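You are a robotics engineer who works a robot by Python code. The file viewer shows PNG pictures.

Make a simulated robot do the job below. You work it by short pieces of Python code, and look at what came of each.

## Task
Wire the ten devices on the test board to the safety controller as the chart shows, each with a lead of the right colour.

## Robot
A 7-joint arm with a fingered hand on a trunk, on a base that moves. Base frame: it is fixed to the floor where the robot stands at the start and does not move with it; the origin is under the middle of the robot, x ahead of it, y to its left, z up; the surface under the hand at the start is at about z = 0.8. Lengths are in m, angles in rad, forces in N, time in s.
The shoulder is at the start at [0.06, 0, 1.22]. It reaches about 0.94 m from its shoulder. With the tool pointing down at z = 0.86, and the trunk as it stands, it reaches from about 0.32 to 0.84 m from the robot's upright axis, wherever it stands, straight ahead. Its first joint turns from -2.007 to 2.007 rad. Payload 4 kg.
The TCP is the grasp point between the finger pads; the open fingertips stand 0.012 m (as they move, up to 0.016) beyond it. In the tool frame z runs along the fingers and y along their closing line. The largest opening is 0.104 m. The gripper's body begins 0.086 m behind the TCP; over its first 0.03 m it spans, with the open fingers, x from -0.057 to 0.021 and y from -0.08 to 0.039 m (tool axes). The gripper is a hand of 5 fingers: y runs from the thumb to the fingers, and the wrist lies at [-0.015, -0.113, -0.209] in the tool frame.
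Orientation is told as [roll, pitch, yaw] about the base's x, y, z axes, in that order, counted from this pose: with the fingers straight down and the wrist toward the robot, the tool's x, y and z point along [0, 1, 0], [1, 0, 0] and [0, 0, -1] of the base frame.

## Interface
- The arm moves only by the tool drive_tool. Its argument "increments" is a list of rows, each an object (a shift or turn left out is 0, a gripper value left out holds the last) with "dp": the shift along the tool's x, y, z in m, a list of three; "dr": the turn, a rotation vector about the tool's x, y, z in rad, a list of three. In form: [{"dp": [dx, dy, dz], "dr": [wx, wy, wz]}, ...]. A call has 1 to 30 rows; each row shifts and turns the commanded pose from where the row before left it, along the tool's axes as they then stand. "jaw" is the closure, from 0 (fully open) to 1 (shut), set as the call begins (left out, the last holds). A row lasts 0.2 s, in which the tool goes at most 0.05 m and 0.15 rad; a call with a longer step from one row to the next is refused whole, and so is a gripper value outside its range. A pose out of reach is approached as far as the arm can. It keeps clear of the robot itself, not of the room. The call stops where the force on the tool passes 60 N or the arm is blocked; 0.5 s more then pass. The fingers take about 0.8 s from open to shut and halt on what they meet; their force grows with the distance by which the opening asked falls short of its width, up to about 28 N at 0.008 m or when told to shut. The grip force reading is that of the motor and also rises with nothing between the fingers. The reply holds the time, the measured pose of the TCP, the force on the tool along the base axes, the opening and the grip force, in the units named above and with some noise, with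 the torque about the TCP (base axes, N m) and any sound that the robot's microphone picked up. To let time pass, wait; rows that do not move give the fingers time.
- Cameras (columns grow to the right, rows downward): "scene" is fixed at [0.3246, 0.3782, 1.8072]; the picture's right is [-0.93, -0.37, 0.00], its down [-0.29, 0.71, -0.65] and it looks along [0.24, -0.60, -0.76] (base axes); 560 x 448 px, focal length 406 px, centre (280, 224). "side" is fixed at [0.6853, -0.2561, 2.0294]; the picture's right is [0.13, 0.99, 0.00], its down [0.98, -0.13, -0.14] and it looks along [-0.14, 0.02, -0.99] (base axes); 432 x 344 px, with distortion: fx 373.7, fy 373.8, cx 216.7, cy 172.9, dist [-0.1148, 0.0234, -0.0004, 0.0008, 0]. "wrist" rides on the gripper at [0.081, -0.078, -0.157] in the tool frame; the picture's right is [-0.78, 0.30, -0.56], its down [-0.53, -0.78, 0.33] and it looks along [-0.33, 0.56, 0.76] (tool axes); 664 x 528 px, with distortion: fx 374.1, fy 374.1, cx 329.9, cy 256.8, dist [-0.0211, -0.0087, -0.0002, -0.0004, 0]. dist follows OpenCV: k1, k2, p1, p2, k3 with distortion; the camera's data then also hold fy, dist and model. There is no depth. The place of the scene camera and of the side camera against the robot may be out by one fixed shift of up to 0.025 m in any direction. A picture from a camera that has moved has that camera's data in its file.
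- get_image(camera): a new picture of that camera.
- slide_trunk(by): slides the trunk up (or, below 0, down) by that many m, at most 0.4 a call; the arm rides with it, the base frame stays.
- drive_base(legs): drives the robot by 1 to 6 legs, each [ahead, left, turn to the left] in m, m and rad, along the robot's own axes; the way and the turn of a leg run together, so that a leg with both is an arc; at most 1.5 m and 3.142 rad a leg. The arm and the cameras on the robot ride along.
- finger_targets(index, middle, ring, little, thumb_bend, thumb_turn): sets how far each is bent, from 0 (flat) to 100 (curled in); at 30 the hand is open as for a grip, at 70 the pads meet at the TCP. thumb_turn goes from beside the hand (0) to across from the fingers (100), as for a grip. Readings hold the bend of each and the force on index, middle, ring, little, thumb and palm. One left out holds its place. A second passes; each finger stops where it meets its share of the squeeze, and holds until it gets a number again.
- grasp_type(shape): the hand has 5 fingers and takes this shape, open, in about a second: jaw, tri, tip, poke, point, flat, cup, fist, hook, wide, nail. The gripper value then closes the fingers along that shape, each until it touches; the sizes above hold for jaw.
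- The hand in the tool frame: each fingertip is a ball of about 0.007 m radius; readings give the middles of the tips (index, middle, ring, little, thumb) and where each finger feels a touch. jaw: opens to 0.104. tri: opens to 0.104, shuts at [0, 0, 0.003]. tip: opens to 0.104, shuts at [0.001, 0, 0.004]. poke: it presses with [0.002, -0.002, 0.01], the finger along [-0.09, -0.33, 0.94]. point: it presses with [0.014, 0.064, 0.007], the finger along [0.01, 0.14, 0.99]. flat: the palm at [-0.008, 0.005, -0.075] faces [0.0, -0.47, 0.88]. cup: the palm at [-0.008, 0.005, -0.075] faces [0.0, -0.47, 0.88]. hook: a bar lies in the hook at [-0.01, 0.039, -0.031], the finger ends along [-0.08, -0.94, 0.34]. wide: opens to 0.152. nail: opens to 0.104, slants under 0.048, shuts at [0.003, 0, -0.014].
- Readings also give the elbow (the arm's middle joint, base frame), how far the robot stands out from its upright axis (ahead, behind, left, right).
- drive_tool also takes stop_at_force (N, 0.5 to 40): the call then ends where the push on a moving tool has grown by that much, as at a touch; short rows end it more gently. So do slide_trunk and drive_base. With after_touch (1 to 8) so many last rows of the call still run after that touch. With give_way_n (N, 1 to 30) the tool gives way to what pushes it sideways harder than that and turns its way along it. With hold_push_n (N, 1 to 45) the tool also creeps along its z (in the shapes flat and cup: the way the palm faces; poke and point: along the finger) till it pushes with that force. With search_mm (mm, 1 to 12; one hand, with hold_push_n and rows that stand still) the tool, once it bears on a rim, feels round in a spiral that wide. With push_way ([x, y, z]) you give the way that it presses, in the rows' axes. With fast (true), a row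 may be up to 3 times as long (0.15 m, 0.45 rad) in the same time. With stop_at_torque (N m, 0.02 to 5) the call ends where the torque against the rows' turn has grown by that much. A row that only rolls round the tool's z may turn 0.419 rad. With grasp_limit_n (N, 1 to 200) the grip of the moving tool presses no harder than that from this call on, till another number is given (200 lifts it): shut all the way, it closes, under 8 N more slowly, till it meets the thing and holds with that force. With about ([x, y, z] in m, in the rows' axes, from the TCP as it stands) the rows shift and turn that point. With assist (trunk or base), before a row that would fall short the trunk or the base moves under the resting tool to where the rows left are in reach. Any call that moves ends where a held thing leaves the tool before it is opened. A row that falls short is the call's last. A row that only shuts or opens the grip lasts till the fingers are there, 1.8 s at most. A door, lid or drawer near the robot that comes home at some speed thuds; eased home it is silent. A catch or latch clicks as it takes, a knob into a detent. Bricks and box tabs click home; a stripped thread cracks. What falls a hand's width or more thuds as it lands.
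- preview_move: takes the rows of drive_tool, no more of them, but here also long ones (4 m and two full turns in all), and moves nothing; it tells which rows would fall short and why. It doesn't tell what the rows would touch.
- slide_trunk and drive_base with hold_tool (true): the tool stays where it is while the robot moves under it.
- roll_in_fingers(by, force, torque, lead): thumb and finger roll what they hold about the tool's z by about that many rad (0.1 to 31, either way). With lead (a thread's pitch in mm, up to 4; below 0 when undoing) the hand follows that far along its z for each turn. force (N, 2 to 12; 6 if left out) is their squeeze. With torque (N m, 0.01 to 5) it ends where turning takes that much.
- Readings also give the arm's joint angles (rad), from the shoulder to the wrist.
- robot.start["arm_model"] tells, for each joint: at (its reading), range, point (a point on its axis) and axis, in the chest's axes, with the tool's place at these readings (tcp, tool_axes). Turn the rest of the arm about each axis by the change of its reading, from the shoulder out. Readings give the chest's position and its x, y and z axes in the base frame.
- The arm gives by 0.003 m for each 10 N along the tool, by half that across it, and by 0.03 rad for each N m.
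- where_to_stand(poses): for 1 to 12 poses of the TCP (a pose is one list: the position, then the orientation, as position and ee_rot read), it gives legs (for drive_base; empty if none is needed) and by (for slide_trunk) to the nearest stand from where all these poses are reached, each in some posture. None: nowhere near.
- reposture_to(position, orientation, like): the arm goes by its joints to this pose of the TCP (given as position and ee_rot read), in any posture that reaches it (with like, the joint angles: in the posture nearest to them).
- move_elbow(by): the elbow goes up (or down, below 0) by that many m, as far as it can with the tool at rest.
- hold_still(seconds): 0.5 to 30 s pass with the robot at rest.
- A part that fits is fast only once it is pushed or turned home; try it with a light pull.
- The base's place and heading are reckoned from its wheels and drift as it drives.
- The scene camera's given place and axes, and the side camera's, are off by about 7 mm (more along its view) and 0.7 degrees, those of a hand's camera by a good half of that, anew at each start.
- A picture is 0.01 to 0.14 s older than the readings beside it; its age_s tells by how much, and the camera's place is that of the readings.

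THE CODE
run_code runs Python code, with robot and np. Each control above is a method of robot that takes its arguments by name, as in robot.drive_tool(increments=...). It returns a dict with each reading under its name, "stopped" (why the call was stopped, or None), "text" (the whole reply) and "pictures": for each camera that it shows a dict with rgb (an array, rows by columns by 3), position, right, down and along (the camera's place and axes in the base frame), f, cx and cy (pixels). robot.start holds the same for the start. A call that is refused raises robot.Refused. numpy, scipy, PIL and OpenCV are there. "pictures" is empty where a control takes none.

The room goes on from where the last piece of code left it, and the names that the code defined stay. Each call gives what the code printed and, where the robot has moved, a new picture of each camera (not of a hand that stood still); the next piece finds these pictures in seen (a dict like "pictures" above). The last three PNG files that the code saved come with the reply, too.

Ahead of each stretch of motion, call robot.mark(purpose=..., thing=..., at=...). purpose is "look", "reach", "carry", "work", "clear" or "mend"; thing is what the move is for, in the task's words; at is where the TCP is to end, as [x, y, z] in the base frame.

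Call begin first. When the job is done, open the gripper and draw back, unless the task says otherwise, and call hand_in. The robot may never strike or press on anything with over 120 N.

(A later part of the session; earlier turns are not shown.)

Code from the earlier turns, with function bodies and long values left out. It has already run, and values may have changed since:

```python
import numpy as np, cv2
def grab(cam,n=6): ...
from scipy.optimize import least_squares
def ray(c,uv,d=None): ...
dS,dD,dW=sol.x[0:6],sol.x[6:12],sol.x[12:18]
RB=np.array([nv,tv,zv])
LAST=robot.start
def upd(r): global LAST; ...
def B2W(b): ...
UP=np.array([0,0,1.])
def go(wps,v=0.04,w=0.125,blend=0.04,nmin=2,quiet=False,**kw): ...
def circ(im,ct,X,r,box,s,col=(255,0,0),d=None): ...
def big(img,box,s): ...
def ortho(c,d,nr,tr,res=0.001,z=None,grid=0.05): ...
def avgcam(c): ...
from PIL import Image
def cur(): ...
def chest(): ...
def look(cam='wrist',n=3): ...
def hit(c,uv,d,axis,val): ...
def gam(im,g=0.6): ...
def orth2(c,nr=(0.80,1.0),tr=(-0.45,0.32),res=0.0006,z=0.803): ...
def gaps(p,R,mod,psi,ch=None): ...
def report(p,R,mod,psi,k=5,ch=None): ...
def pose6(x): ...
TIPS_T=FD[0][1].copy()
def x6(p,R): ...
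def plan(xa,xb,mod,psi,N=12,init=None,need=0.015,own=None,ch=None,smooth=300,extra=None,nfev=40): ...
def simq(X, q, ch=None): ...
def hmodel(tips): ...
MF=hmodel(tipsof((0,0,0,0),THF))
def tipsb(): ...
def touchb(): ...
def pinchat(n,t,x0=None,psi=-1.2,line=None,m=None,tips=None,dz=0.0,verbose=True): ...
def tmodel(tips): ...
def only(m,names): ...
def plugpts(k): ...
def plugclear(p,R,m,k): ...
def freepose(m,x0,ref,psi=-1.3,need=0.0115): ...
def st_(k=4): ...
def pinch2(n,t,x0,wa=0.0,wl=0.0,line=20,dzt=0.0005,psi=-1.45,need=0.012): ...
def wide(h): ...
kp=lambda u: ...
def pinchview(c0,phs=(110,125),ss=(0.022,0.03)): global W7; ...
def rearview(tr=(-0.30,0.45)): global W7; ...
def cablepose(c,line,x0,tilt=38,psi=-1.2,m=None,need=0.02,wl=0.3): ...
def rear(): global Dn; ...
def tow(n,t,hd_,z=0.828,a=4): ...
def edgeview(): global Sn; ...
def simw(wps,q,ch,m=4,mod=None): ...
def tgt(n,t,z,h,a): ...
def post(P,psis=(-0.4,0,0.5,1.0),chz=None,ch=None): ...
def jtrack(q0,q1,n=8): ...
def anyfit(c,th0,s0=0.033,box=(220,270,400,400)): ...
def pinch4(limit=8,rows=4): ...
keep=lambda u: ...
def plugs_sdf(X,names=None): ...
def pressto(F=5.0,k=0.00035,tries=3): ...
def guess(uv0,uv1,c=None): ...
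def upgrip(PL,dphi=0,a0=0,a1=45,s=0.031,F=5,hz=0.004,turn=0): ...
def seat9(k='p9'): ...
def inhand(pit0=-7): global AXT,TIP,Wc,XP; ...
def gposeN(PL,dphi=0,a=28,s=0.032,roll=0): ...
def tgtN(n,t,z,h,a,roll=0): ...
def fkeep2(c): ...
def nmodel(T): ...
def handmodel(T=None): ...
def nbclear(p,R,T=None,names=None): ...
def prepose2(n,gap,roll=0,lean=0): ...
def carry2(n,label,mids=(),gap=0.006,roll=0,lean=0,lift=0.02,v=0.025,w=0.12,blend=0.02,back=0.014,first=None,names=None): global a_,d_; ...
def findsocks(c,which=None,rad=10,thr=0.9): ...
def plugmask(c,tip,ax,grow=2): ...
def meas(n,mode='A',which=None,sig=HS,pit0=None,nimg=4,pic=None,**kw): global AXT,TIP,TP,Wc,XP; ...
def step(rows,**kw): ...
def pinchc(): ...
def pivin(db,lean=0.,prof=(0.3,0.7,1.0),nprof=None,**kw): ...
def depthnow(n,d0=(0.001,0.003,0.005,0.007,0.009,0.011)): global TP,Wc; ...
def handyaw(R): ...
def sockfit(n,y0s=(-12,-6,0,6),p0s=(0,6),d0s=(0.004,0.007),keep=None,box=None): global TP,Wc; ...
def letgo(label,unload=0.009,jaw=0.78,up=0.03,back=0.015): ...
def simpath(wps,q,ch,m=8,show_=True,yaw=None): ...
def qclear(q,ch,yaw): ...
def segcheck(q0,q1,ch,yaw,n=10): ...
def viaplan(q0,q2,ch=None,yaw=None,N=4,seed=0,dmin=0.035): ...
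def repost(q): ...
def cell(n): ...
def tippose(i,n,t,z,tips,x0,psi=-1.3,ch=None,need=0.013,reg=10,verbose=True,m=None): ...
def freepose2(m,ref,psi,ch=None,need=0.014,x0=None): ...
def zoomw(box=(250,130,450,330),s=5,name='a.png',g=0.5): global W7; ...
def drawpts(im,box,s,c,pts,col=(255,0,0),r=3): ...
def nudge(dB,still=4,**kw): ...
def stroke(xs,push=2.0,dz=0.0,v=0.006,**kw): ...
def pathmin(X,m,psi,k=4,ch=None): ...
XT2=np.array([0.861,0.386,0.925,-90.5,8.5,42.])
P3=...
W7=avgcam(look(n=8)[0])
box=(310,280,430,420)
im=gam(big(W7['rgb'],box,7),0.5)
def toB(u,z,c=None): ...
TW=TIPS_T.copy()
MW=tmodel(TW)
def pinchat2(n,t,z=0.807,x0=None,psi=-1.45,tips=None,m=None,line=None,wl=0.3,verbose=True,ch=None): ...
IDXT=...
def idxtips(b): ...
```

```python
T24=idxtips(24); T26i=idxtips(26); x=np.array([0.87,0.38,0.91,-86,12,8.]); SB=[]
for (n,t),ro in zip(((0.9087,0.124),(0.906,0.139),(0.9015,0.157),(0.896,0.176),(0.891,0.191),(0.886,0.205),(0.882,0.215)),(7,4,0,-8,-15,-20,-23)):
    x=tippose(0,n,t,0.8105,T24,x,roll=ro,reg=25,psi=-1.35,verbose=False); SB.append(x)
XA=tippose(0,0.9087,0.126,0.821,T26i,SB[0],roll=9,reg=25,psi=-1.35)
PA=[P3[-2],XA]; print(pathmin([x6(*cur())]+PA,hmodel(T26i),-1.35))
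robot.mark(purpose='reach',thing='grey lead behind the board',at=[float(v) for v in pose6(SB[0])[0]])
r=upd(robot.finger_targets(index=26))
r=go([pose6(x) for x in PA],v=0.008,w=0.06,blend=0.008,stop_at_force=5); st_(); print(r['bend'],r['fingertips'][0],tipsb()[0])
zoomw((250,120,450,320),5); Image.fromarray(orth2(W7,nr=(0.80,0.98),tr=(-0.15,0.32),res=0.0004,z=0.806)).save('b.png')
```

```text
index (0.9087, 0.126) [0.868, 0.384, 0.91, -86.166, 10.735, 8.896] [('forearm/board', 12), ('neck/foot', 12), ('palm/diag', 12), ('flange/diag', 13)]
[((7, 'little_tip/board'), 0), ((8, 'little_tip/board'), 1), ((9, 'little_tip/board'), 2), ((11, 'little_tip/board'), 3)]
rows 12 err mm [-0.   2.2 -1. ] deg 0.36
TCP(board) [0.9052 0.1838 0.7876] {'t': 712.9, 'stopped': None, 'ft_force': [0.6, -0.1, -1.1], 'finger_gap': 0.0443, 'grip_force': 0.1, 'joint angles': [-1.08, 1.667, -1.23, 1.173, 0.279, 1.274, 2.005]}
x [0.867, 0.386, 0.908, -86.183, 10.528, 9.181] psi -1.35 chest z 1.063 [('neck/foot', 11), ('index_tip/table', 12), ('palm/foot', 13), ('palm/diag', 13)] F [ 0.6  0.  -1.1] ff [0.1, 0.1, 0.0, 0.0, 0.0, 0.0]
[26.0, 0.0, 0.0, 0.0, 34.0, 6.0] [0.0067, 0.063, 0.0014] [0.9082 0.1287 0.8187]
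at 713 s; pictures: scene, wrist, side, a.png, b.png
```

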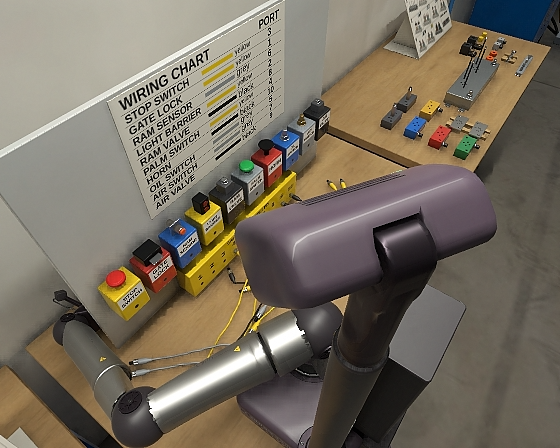

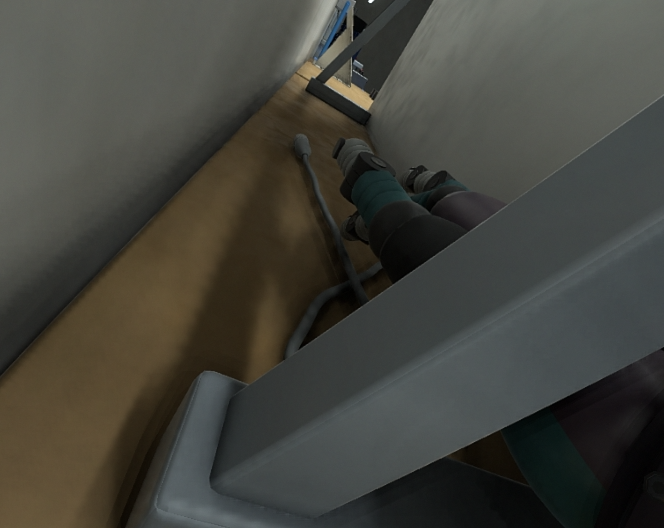

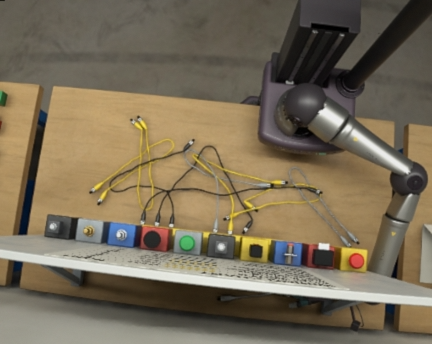

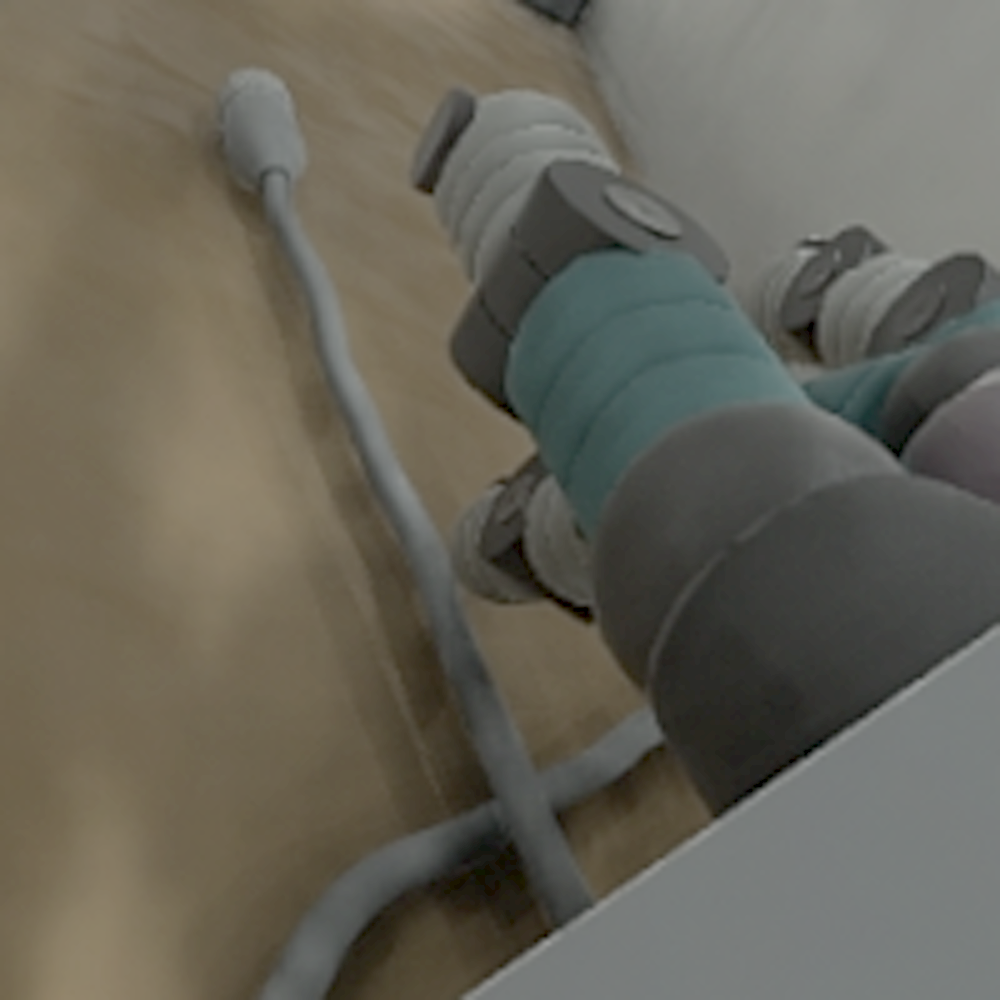

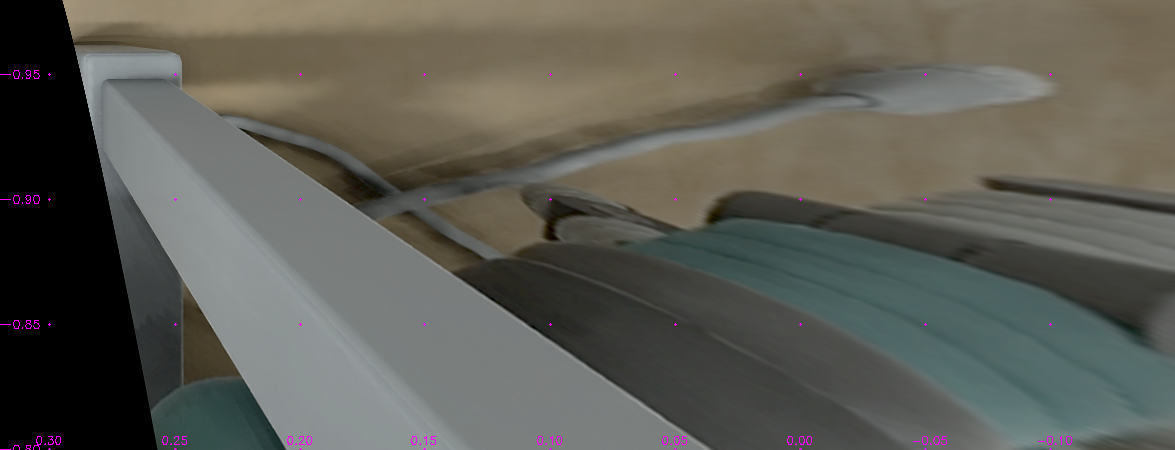

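```python
box=(320,190,390,300); im=gam(big(W7['rgb'],box,9),0.5); p,R=cur(); circ(im,W7,p+R@np.array(LAST['fingertips'][0]),0.007,box,9,(0,255,0),dW)
for u in ((336.5,236),(341,252),(347,268)): print([toB(u,z).round(4) for z in (0.804,0.807)], )
np.set_printoptions(precision=4)
for u in ((336.5,236),(341,252),(347,268)):
    o,v=ray(W7,u,dW); print([(RB@(o+v*(z-o[2])/v[2])).round(4) for z in (0.804,0.807)]); cv2.circle(im,(int((u[0]-box[0])*9),int((u[1]-box[1])*9)),3,(255,0,0),-1)
Image.fromarray(im).save('a.png')
```

```text
[array([0.909, 0.109, 0.804]), array([0.911, 0.116, 0.807])]
[array([0.906, 0.128, 0.804]), array([0.908, 0.135, 0.807])]
[array([0.903, 0.144, 0.804]), array([0.905, 0.15 , 0.807])]
[array([0.9086, 0.1093, 0.804 ]), array([0.9106, 0.1165, 0.807 ])]
[array([0.9059, 0.1282, 0.804 ]), array([0.908 , 0.1348, 0.807 ])]
[array([0.9026, 0.144 , 0.804 ]), array([0.9048, 0.15  , 0.807 ])]
at 713 s; pictures: a.png
```

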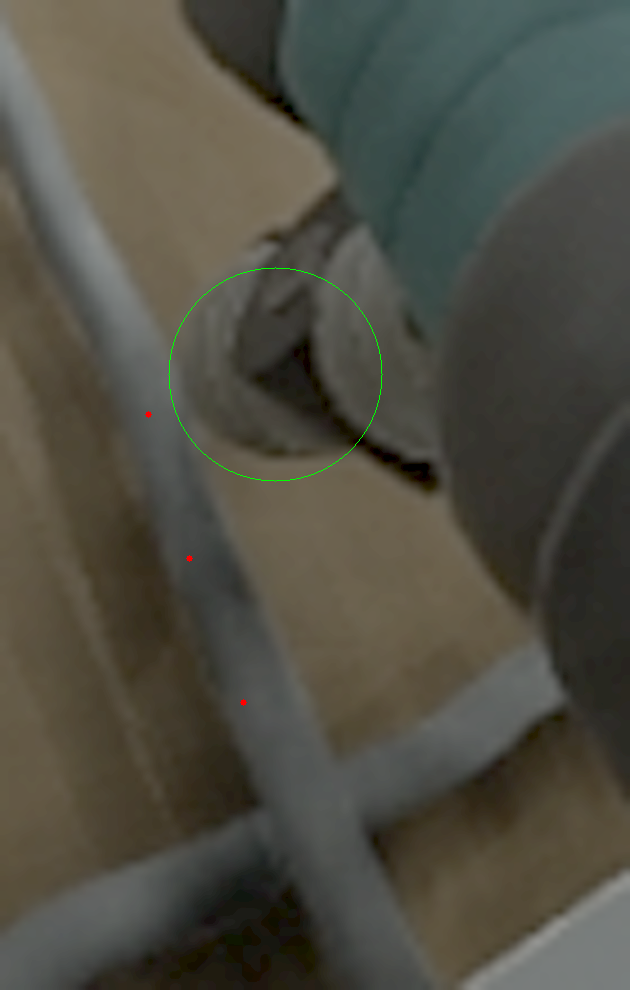

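```python
def press_at(x,n,t,z=0.8095,f=1.5):
    T=np.array(LAST['fingertips'])[0]; p,R=pose6(x); p=p+B2W(np.array([n,t,z])-RB@(p+R@T))
    r=go([(p+UP*0.006,R),(p,R)],v=0.003,w=0.04,blend=0.001,stop_at_force=f,quiet=True); print(r['stopped']); st_(); print(r['bend'][0],tipsb()[0],touchb()); return r
r=press_at(SB[0],0.908,0.125)
if not touchb():
    robot.mark(purpose='work',thing='grey lead behind the board',at=[float(v) for v in pose6(SB[-1])[0]])
    r=stroke(SB[1:4],push=1.3); print(r['bend'][0])
zoomw((250,120,450,320),5); Image.fromarray(rear()).save('b.png')
```

```text
None
x [0.872, 0.375, 0.916, -86.621, 13.755, 4.707] psi -1.27 chest z 1.063 [('index_tip/table', 5), ('forearm/board', 5), ('flange/diag', 7), ('palm/diag', 11)] F [-0.1  0.3 -0.1] ff [0.0, 0.0, 0.0, 0.0, 0.0, 0.1]
26.0 [0.907  0.1228 0.8118] []
rows 13 err mm [0.3 0.7 0.3] deg 0.15
TCP(board) [0.876  0.2364 0.7878] {'t': 717.5, 'stopped': None, 'ft_force': [-0.4, -2.3, 2.9], 'finger_gap': 0.0433, 'grip_force': 0.1, 'joint angles': [-1.096, 1.52, -1.107, 1.176, 0.26, 1.302, 1.709]}
x [0.858, 0.416, 0.944, -83.596, 20.105, -8.783] psi -1.16 chest z 1.063 [('index_tip/table', 4), ('thenar/diag', 8), ('palm/board', 10), ('flange/board', 10)] F [ 0.2 -2.3  2.9] ff [0.1, 0.0, 0.1, 0.1, 0.0, 0.1]
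[[0.8946, 0.1754, 0.8114], [0.8865, 0.1455, 0.8457]] []
23.0
at 718 s; pictures: scene, wrist, side, a.png, b.png
```

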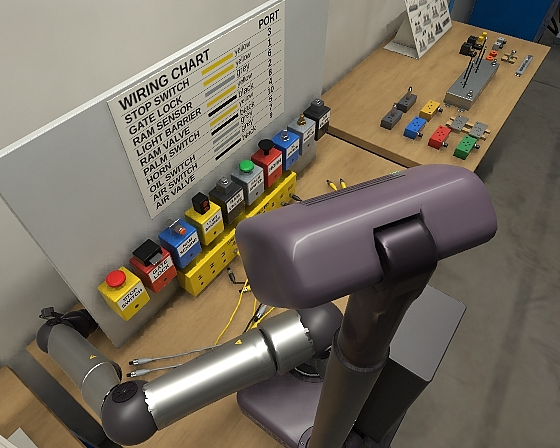

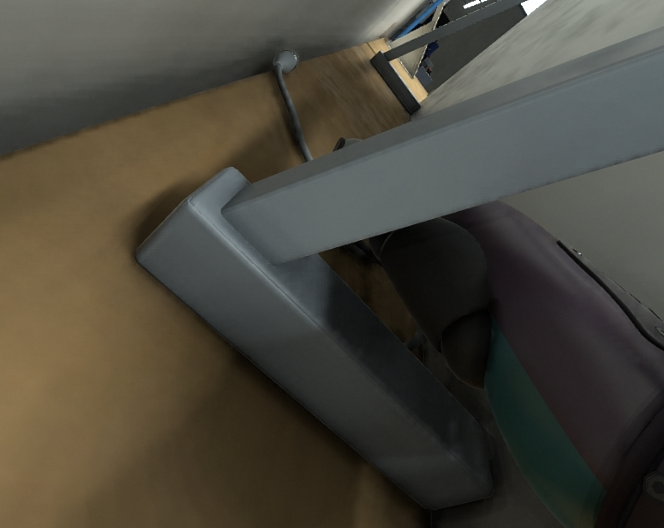

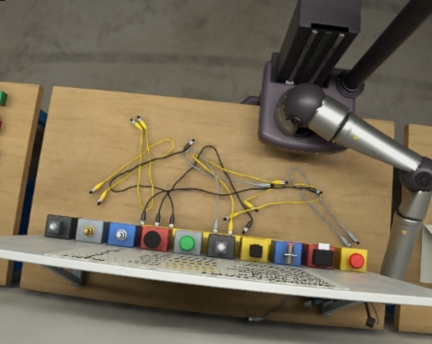

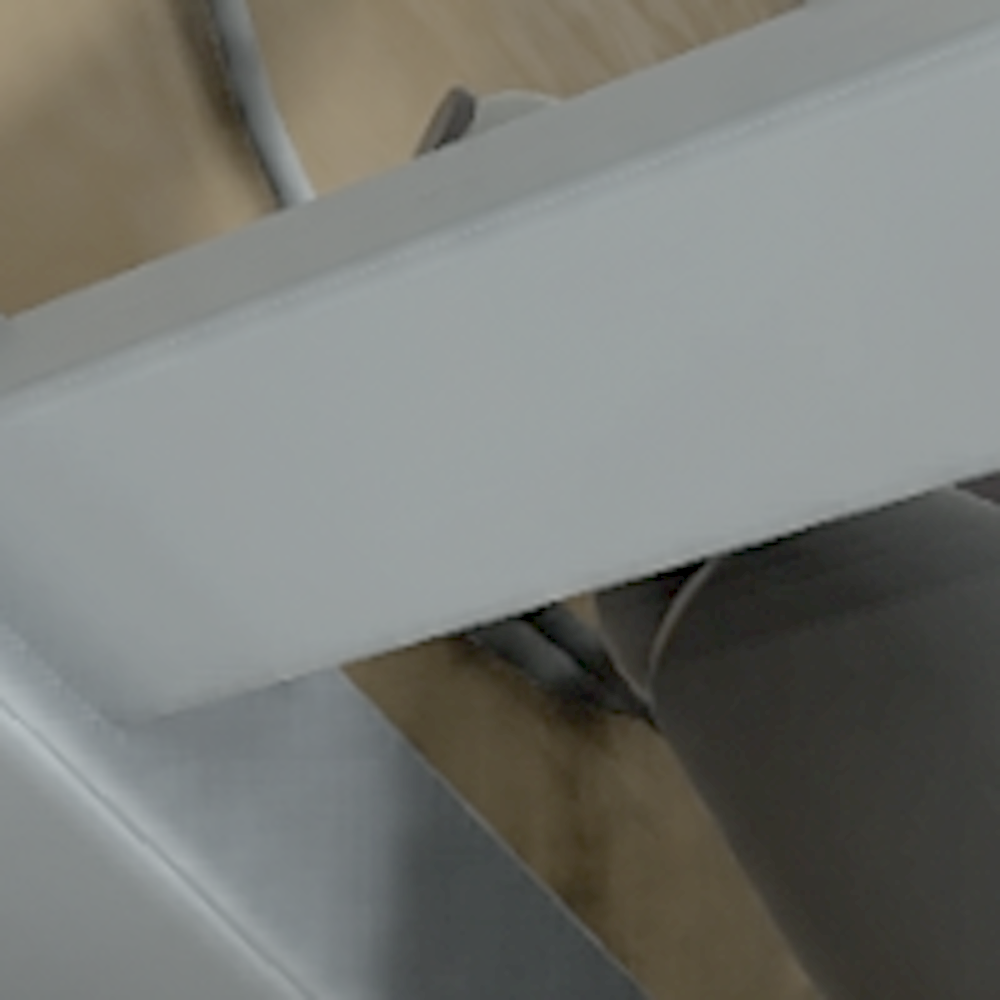

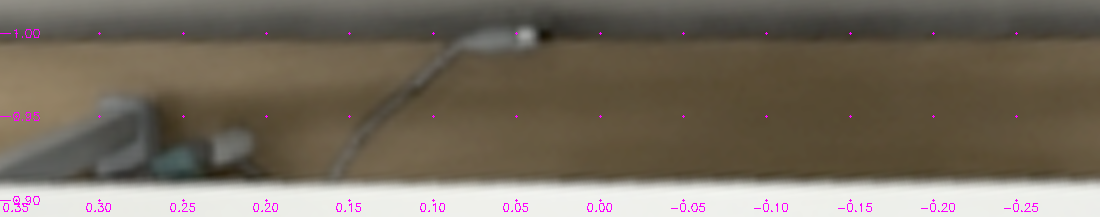

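```python
Image.fromarray(gam(big(W7['rgb'],(240,30,480,420),3),0.45)).save('a.png')
Image.fromarray(orth2(W7,nr=(0.80,1.03),tr=(-0.15,0.32),res=0.0004,z=0.804)).save('b.png')
CHW,YW=chest(); T23=idxtips(23.5); x=x6(*cur()); SC=[]
for (n,t),ro in zip(((0.887,0.188),(0.880,0.20),(0.875,0.212),(0.872,0.224)),(-16,-24,-30,-32)):
    x=tippose(0,n,t,0.811,T23,x,roll=ro,reg=15,psi=-1.1); SC.append(x)
```

```text
index (0.887, 0.188) [0.864, 0.419, 0.961, -85.406, 24.043, -19.129] [('palm/board', 10), ('thenar/diag', 10), ('thumb/diag', 10), ('thumb/foot', 11)]
index (0.88, 0.2) [0.869, 0.414, 0.985, -86.953, 30.192, -26.12] [('thumb/diag', 11), ('palm/board', 11), ('thenar/diag', 12), ('thumb/foot', 12)]
index (0.875, 0.212) [0.871, 0.399, 1.015, -87.319, 38.699, -31.444] [('thumb/diag', 11), ('palm/board', 11), ('thumb/foot', 12), ('thenar/diag', 12)]
index (0.872, 0.224) [0.872, 0.383, 1.037, -88.103, 45.994, -32.425] [('palm/board', 10), ('thumb/foot', 10), ('palm/diag', 10), ('thumb/diag', 10)]
at 718 s; pictures: a.png, b.png
```

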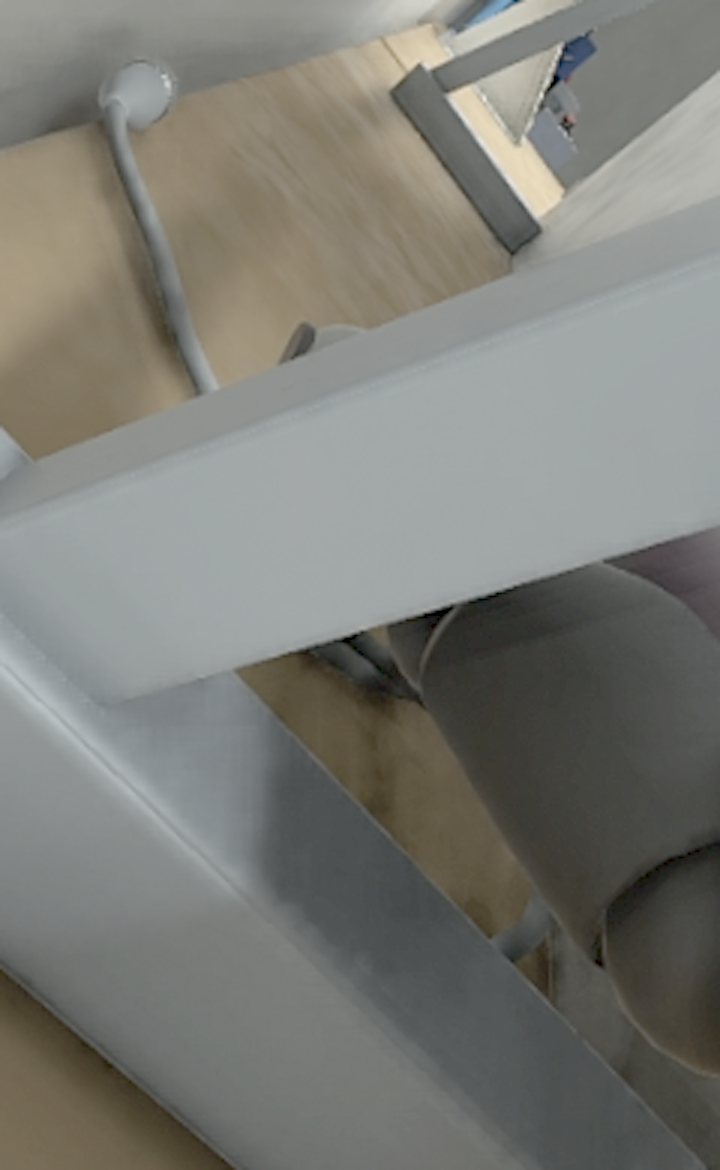

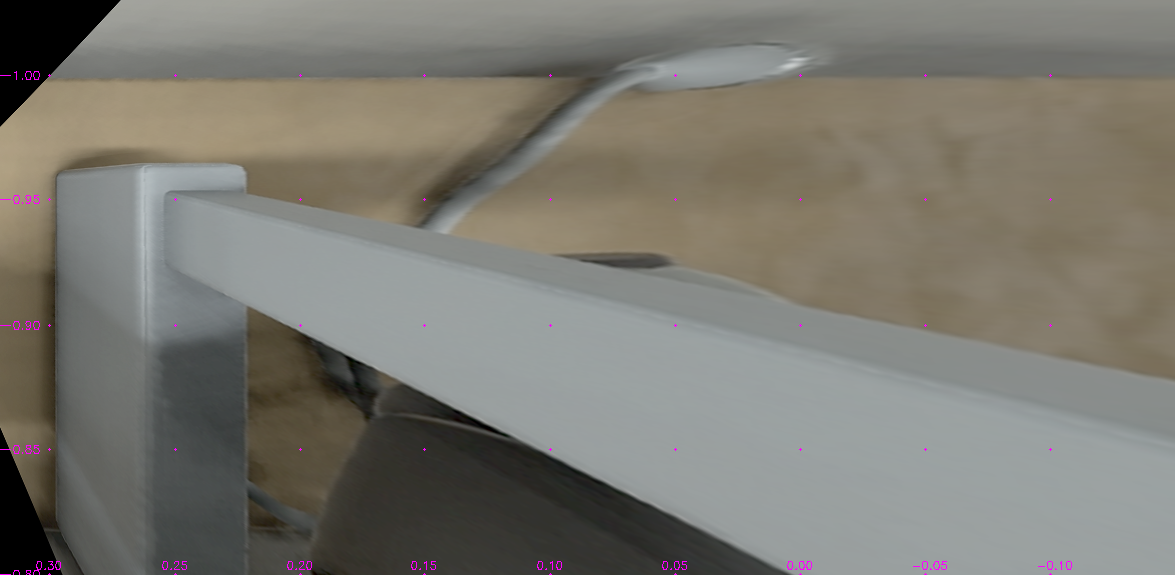

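```python
robot.mark(purpose='work',thing='grey lead behind the board',at=[float(v) for v in pose6(SC[-1])[0]])
r=stroke(SC[:3],push=1.3); print(r['bend'][0])
zoomw((240,30,480,420),3,g=0.45); Image.fromarray(rear()).save('b.png')
```

```text
rows 15 err mm [ 1.9 -2.7 -6.3] deg 1.11
TCP(board) [0.8445 0.2687 0.8088] {'t': 721.0, 'stopped': None, 'ft_force': [0.1, -4.3, 6.2], 'finger_gap': 0.0438, 'grip_force': 0.1, 'joint angles': [-1.012, 1.295, -0.949, 1.213, 0.286, 1.333, 1.312]}
x [0.87, 0.399, 1.007, -86.711, 37.711, -30.92] psi -0.91 chest z 1.063 [('index_tip/table', 3), ('thumb/foot', 8), ('thumb/diag', 12), ('palm/board', 12)] F [ 1.1 -4.1  6.2] ff [0.0, 0.0, 0.0, 0.0, 0.1, 0.1]
[[0.8767, 0.2043, 0.8099], [0.8829, 0.17, 0.8312]] []
20.0
at 721 s; pictures: scene, wrist, side, a.png, b.png
```

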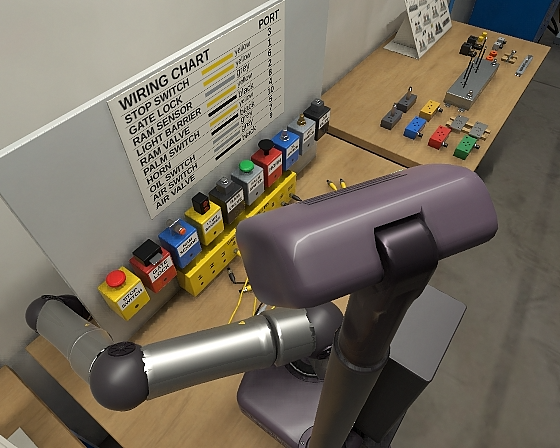

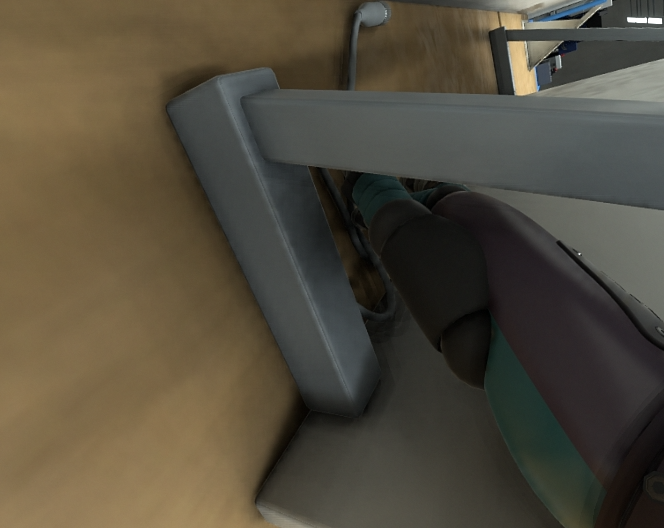

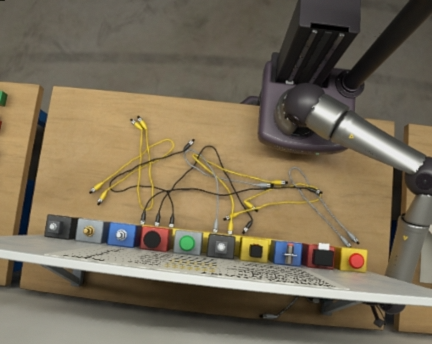

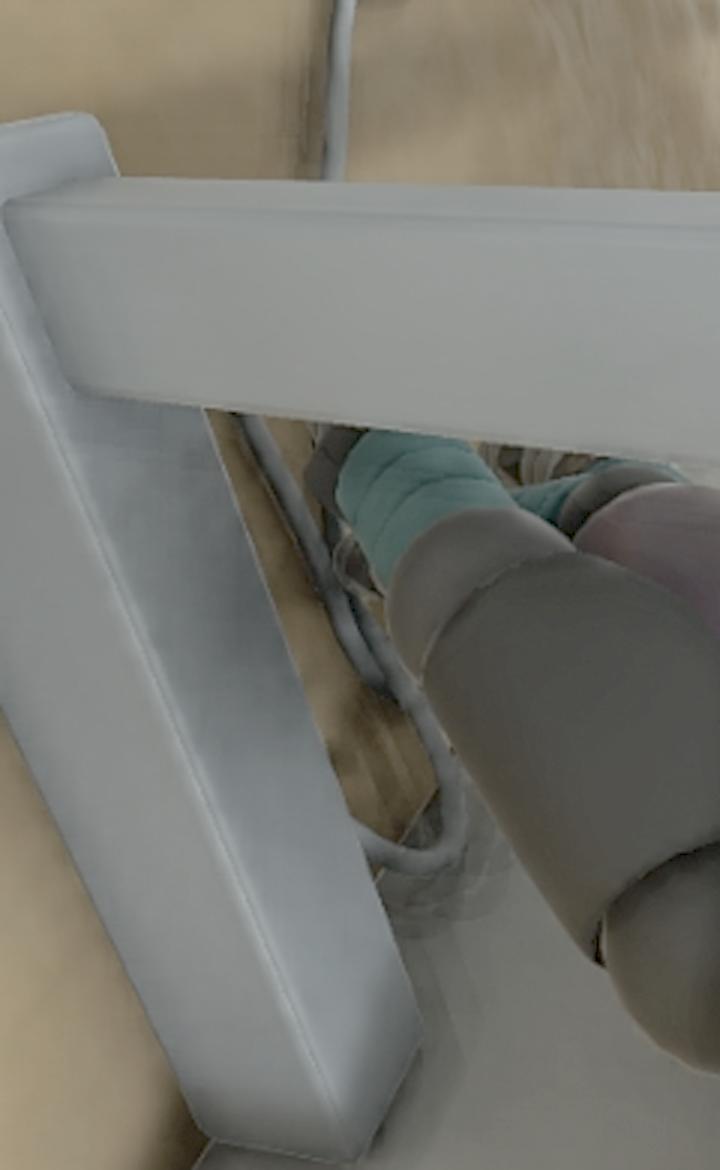

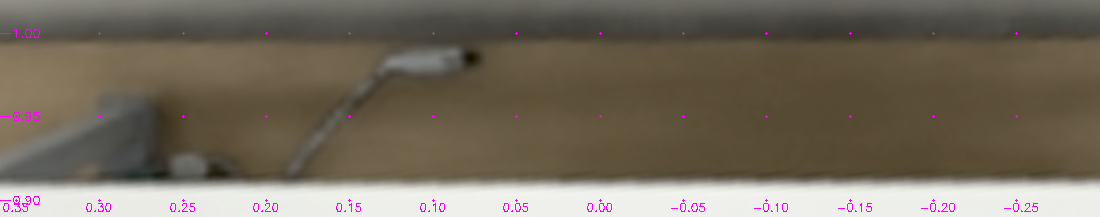

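```python
CHW,YW=chest(); T22=idxtips(23)
for path in (((0.871,0.213),(0.866,0.221),(0.862,0.228)),((0.869,0.209),(0.861,0.213),(0.854,0.217)),((0.873,0.216),(0.87,0.227),(0.868,0.237))):
    x=x6(*cur())
    for n,t in path: x=tippose(0,n,t,0.8105,T22,x,reg=15,psi=-0.9)
    print()
```

```text
index (0.871, 0.213) [0.874, 0.389, 1.024, -88.875, 41.948, -35.368] [('palm/board', 11), ('thumb/foot', 12), ('palm/diag', 12), ('forearm/board', 12)]
index (0.866, 0.221) [0.88, 0.386, 1.032, -92.086, 44.558, -36.615] [('thumb/foot', 9), ('little_tip/board', 10), ('forearm/board', 10), ('palm/board', 10)]
index (0.862, 0.228) [0.883, 0.383, 1.038, -94.317, 46.966, -38.956] [('thumb/foot', 6), ('little_tip/board', 7), ('forearm/board', 7), ('little/board', 8)]

index (0.869, 0.209) [0.878, 0.392, 1.018, -90.229, 39.948, -36.75] [('palm/board', 12), ('thumb/foot', 12), ('palm/diag', 12), ('little_tip/board', 14)]
index (0.861, 0.213) [0.879, 0.386, 1.026, -92.18, 42.723, -41.623] [('palm/board', 9), ('forearm/board', 9), ('thumb/foot', 10), ('little_tip/board', 10)]
index (0.854, 0.217) [0.876, 0.382, 1.032, -92.716, 44.907, -45.589] [('forearm/board', 6), ('palm/board', 6), ('thumb/foot', 7), ('little_tip/board', 7)]

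index (0.873, 0.216) [0.872, 0.388, 1.027, -87.633, 43.006, -33.715] [('palm/board', 11), ('forearm/board', 11), ('thumb/foot', 11), ('palm/diag', 11)]
index (0.87, 0.227) [0.876, 0.385, 1.037, -90.374, 46.412, -32.251] [('palm/board', 9), ('forearm/board', 9), ('thumb/foot', 9), ('little_tip/board', 10)]
index (0.868, 0.237) [0.863, 0.377, 1.049, -87.281, 50.906, -27.731] [('palm/board', 2), ('forearm/board', 2), ('flange/board', 4), ('little_tip/board', 5)]
at 721 s; pictures: none, as the robot has not moved
```

```python
T22=idxtips(22); x=x6(*cur()); SC=[]
for n,t in ((0.871,0.212),(0.865,0.220)): x=tippose(0,n,t,0.8105,T22,x,reg=15,psi=-0.9,verbose=False); SC.append(x)
r=go([pose6(x) for x in SC],v=0.005,w=0.035,blend=0.004); st_(); print(r['bend'][0],tipsb()[:2].tolist(),touchb())
zoomw((240,0,480,420),3,g=0.45); Image.fromarray(rear()).save('b.png')
```

```text
rows 7 err mm [ 0.9  1.5 -1.8] deg 0.63
TCP(board) [0.8338 0.2821 0.8214] {'t': 722.9, 'stopped': None, 'ft_force': [1.8, -2.8, 2.9], 'finger_gap': 0.0435, 'grip_force': 0.1, 'joint angles': [-0.958, 1.22, -0.894, 1.213, 0.33, 1.384, 1.225]}
x [0.882, 0.385, 1.031, -92.779, 45.31, -38.406] psi -0.83 chest z 1.063 [('index_tip/table', 2), ('thumb/foot', 6), ('forearm/board', 7), ('little_tip/board', 10)] F [ 2.4 -2.3  2.9] ff [0.0, 0.0, 0.0, 0.0, 0.1, 0.0]
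22.0 [[0.8637, 0.2207, 0.8088], [0.8717, 0.1808, 0.8268]] []
at 723 s; pictures: scene, wrist, side, a.png, b.png
```

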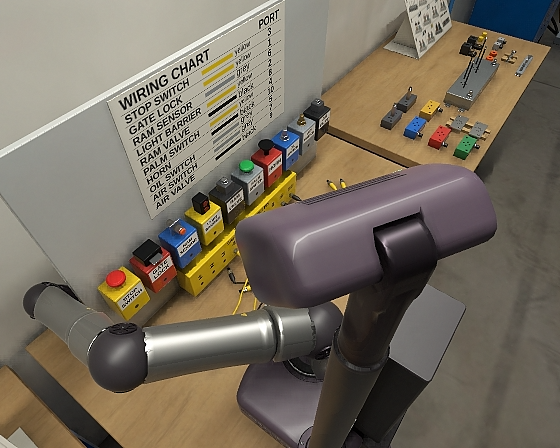

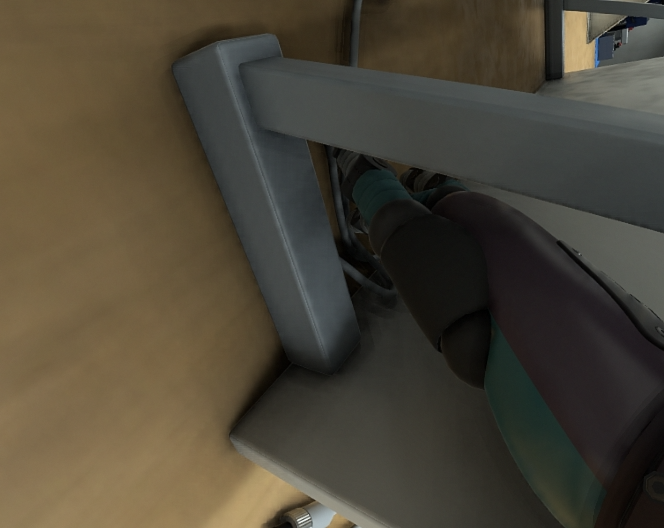

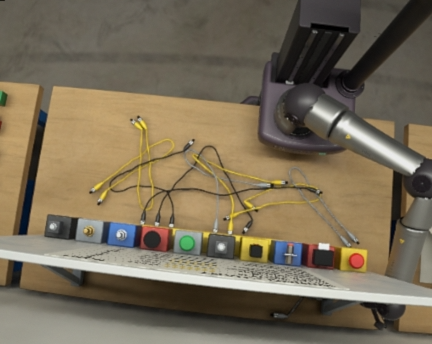

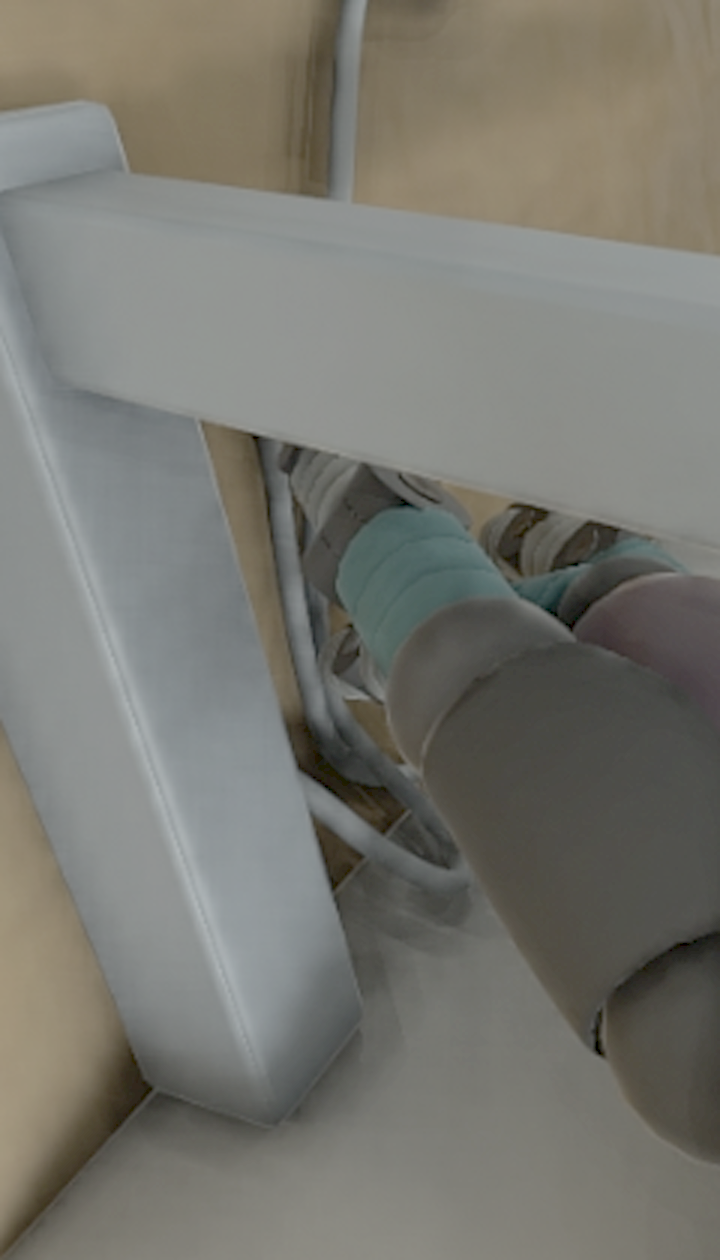

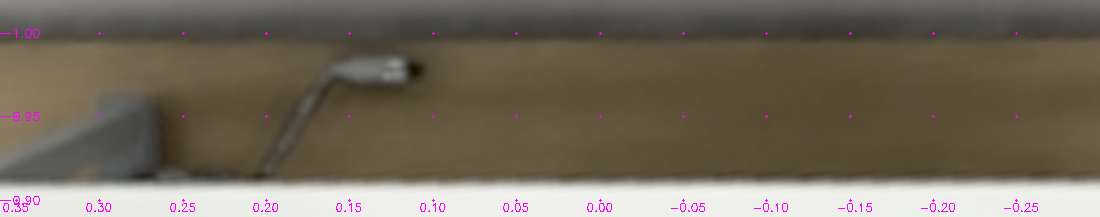

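```python
CHW,YW=chest(); T26i=idxtips(26); T26i[0]=[0.0067,0.063,0.0014]; IDXT[26]=T26i[0].copy(); xa=x6(*cur())
XL=tippose(0,0.868,0.220,0.822,T26i,xa,reg=25,psi=-0.85)
for n,t in ((0.895,0.21),(0.90,0.208),(0.906,0.206),(0.912,0.204)):
    for x0 in (np.array([0.86,0.39,1.01,-78,38,-32.]),np.array([0.848,0.44,0.93,-80,16,-5.])):
        for T,z in ((T26i,0.811),): tippose(0,n,t,z,T,x0,reg=10,psi=-1.0)
```

```text
index (0.868, 0.22) [0.869, 0.407, 1.024, -85.848, 38.026, -40.182] [('thumb/diag', 11), ('palm/diag', 11), ('thumb/foot', 12), ('flange/board', 12)]
index (0.895, 0.21) [0.856, 0.381, 1.023, -73.139, 41.106, -37.149] [('thumb/diag', 1), ('palm/diag', 1), ('thenar/diag', 5), ('flange/board', 7)]
index (0.895, 0.21) [0.858, 0.463, 0.913, -86.957, 13.323, 9.03] [('thumb/diag', 2), ('palm/board', 5), ('little_tip/board', 5), ('little/board', 6)]
index (0.9, 0.208) [0.853, 0.383, 1.019, -70.366, 39.874, -40.034] [('palm/diag', -1), ('thumb/diag', -1), ('thenar/diag', 5), ('flange/board', 6)]
index (0.9, 0.208) [0.848, 0.456, 0.919, -84.04, 14.922, 11.974] [('thumb/diag', 2), ('palm/board', 5), ('thenar/diag', 7), ('little/foot', 8)]
index (0.906, 0.206) [0.85, 0.384, 1.014, -68.312, 38.163, -38.964] [('thumb/diag', -3), ('palm/diag', -3), ('thenar/diag', 3), ('flange/board', 5)]
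index (0.906, 0.206) [0.834, 0.449, 0.919, -79.47, 15.042, 12.771] [('thumb/diag', 1), ('palm/board', 4), ('thenar/diag', 7), ('palm/foot', 8)]
index (0.912, 0.204) [0.846, 0.387, 1.007, -65.441, 36.212, -42.367] [('palm/diag', -4), ('thumb/diag', -4), ('thenar/diag', 3), ('thumb/foot', 3)]
index (0.912, 0.204) [0.829, 0.428, 0.949, -78.069, 23.757, 27.18] [('thumb/diag', 2), ('thenar/diag', 3), ('flange/board', 5), ('palm/board', 6)]
at 723 s; pictures: none, as the robot has not moved
```

```python
P3b=plan(XL,XT2,MF,(-0.85,-1.35),N=8,init=[XL,[0.868,0.395,0.985,-86,29,-24],[0.865,0.392,0.94,-88,15,10],XT2],nfev=80,need=0.013)
for q_,s_ in simq(list(P3b),np.array(LAST['joint angles']))[::4]: print('   ',q_.round(2),round(s_,2))
robot.mark(purpose='reach',thing='grey lead behind the board',at=[float(v) for v in B2W((0.93,0.193,0.815))])
p,R=cur(); r=go([(p+UP*0.008,R),pose6(XL)],v=0.006,w=0.04,blend=0.003,quiet=True); print(r['stopped']); st_()
r=upd(robot.finger_targets(index=0))
r=go([pose6(x) for x in P3b[1:]],v=0.012,w=0.09,blend=0.008,stop_at_force=5); st_()
W7=avgcam(look(n=8)[0]); Image.fromarray(orth2(W7,nr=(0.80,1.02),tr=(-0.05,0.32),res=0.0004,z=0.806)).save('b.png'); Image.fromarray(gam(big(W7['rgb'],(100,140,560,528),2),0.5)).save('a.png')
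```

```text
cost 19.7
[0.869, 0.407, 1.024, -85.848, 38.026, -40.182] [('thumb/diag', 10), ('palm/diag', 11), ('flange/board', 12)]
[0.87, 0.402, 1.005, -86.096, 35.397, -34.303] [('flange/board', 12), ('thumb/diag', 12), ('palm/board', 13)]
[0.869, 0.397, 0.987, -85.993, 32.566, -27.163] [('thenar/diag', 12), ('flange/board', 12), ('palm/board', 13)]
[0.867, 0.393, 0.972, -85.532, 29.488, -18.159] [('palm/board', 12), ('thenar/diag', 13), ('thenar/foot', 13)]
[0.865, 0.39, 0.958, -85.148, 26.217, -7.494] [('palm/board', 13), ('thenar/diag', 13), ('palm/diag', 13)]
[0.863, 0.388, 0.946, -85.287, 22.64, 4.256] [('palm/board', 13), ('palm/diag', 13), ('thenar/diag', 13)]
[0.861, 0.387, 0.936, -86.19, 18.606, 16.626] [('palm/board', 12), ('palm/diag', 12), ('flange/board', 14)]
[0.86, 0.386, 0.929, -87.936, 13.932, 29.296] [('palm/diag', 12), ('little_tip/board', 12), ('palm/board', 12)]
[0.861, 0.386, 0.925, -90.5, 8.5, 42.0] [('palm/diag', 9), ('flange/diag', 10), ('little_tip/board', 10)]
    [-1.01  1.26 -0.92  1.2   0.23  1.39  1.17] -0.86
    [-1.06  1.46 -1.07  1.22  0.3   1.24  1.7 ] -1.1
    [-1.13  1.73 -1.38  1.21  0.35  1.28  2.5 ] -1.5
stopped in row 5: the held thing left the tool; the commanded pose is now the measured one
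x [0.88, 0.387, 1.038, -92.174, 44.587, -38.914] psi -0.81 chest z 1.063 [('forearm/board', 8), ('index_tip/table', 9), ('palm/board', 10), ('palm/diag', 10)] F [ 0.8  0.6 -0.6] ff [0.0, 0.0, 0.1, 0.0, 0.1, 0.1]
rows 21 err mm [-1.6 -1.9 -0.5] deg 0.25
TCP(board) [0.9218 0.1711 0.8375] {'t': 733.8, 'stopped': None, 'ft_force': [1.4, -0.4, -0.7], 'finger_gap': 0.0389, 'grip_force': 0.1, 'joint angles': [-1.136, 1.73, -1.372, 1.225, 0.346, 1.272, 2.503]}
x [0.859, 0.384, 0.924, -90.329, 8.397, 42.175] psi -1.49 chest z 1.063 [('little_tip/board', 6), ('little/board', 8), ('flange/diag', 11), ('palm/board', 11)] F [ 1.5 -0.  -0.7] ff [0.0, 0.1, 0.0, 0.0, 0.0, 0.0]
at 734 s; pictures: scene, wrist, side, b.png, a.png
```

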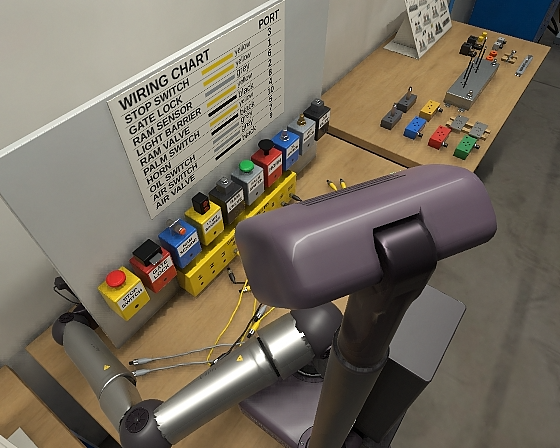

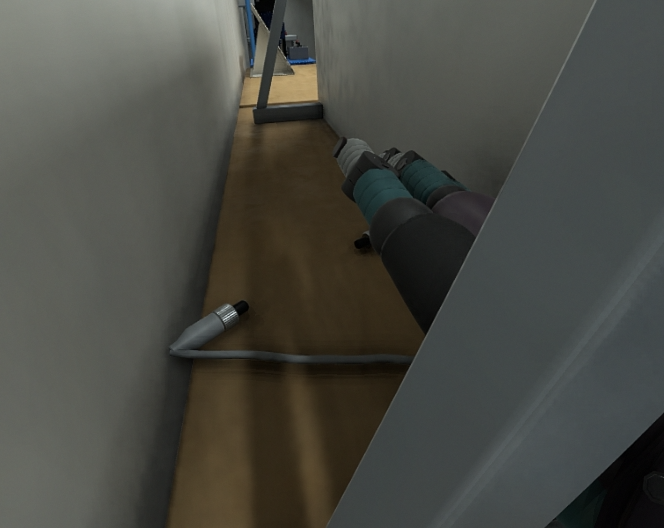

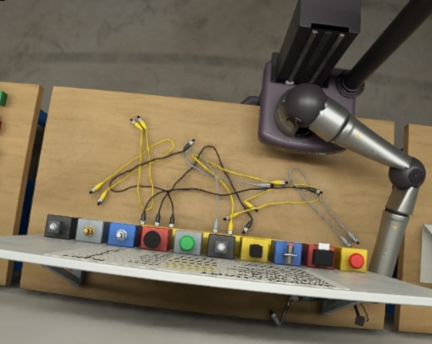

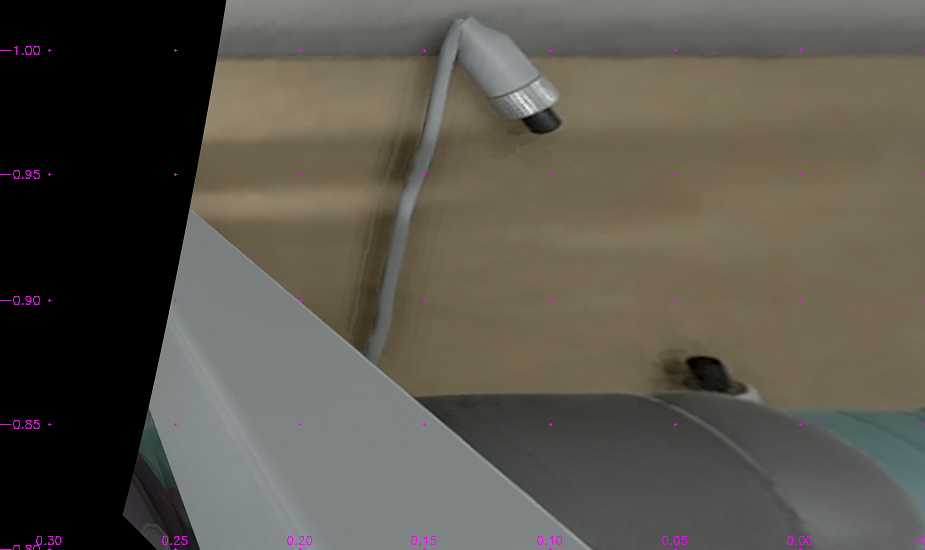

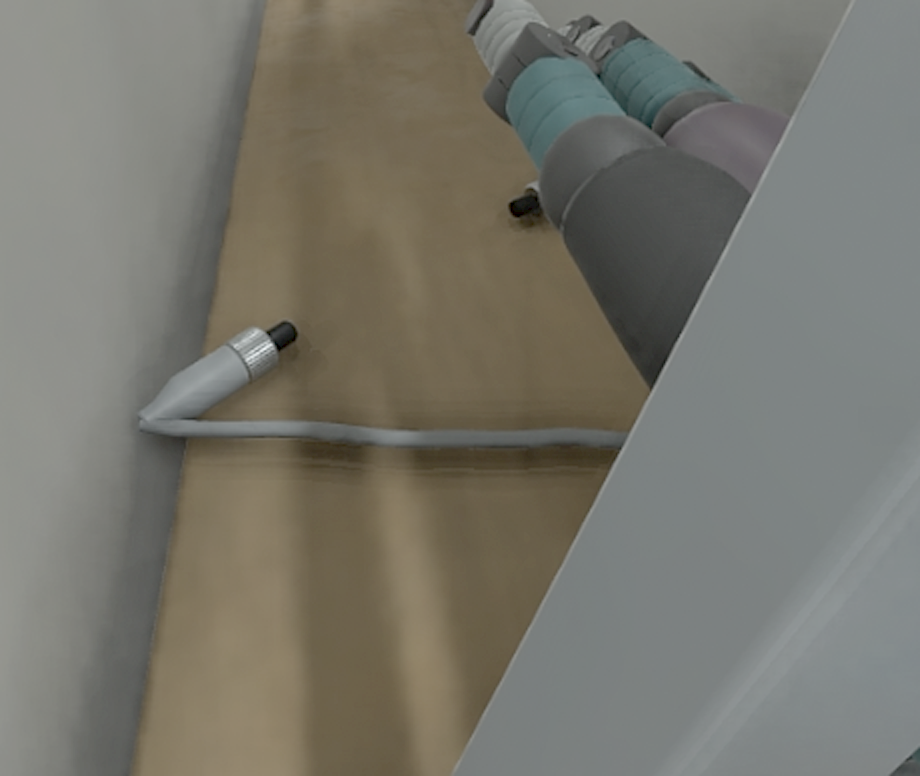

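```python
Dn=grab('side',10); k=dict(Dn); k['rgb']=gam(Dn['rgb'],0.6)
a=ortho(k,dD,(0.90,1.02),(0.05,0.30),0.00025,z=0.8076); kw=dict(W7); kw['rgb']=gam(W7['rgb'],0.5); b=ortho(kw,dW,(0.85,1.02),(0.05,0.30),0.00025,z=0.8076)
Image.fromarray(np.vstack([a,b])).save('a.png'); print(RB@W7['position'],RB@Dn['position'])
```

```text
[0.9393 0.315  0.9654] [ 0.7271 -0.0812  2.0294]
at 734 s; pictures: a.png
```

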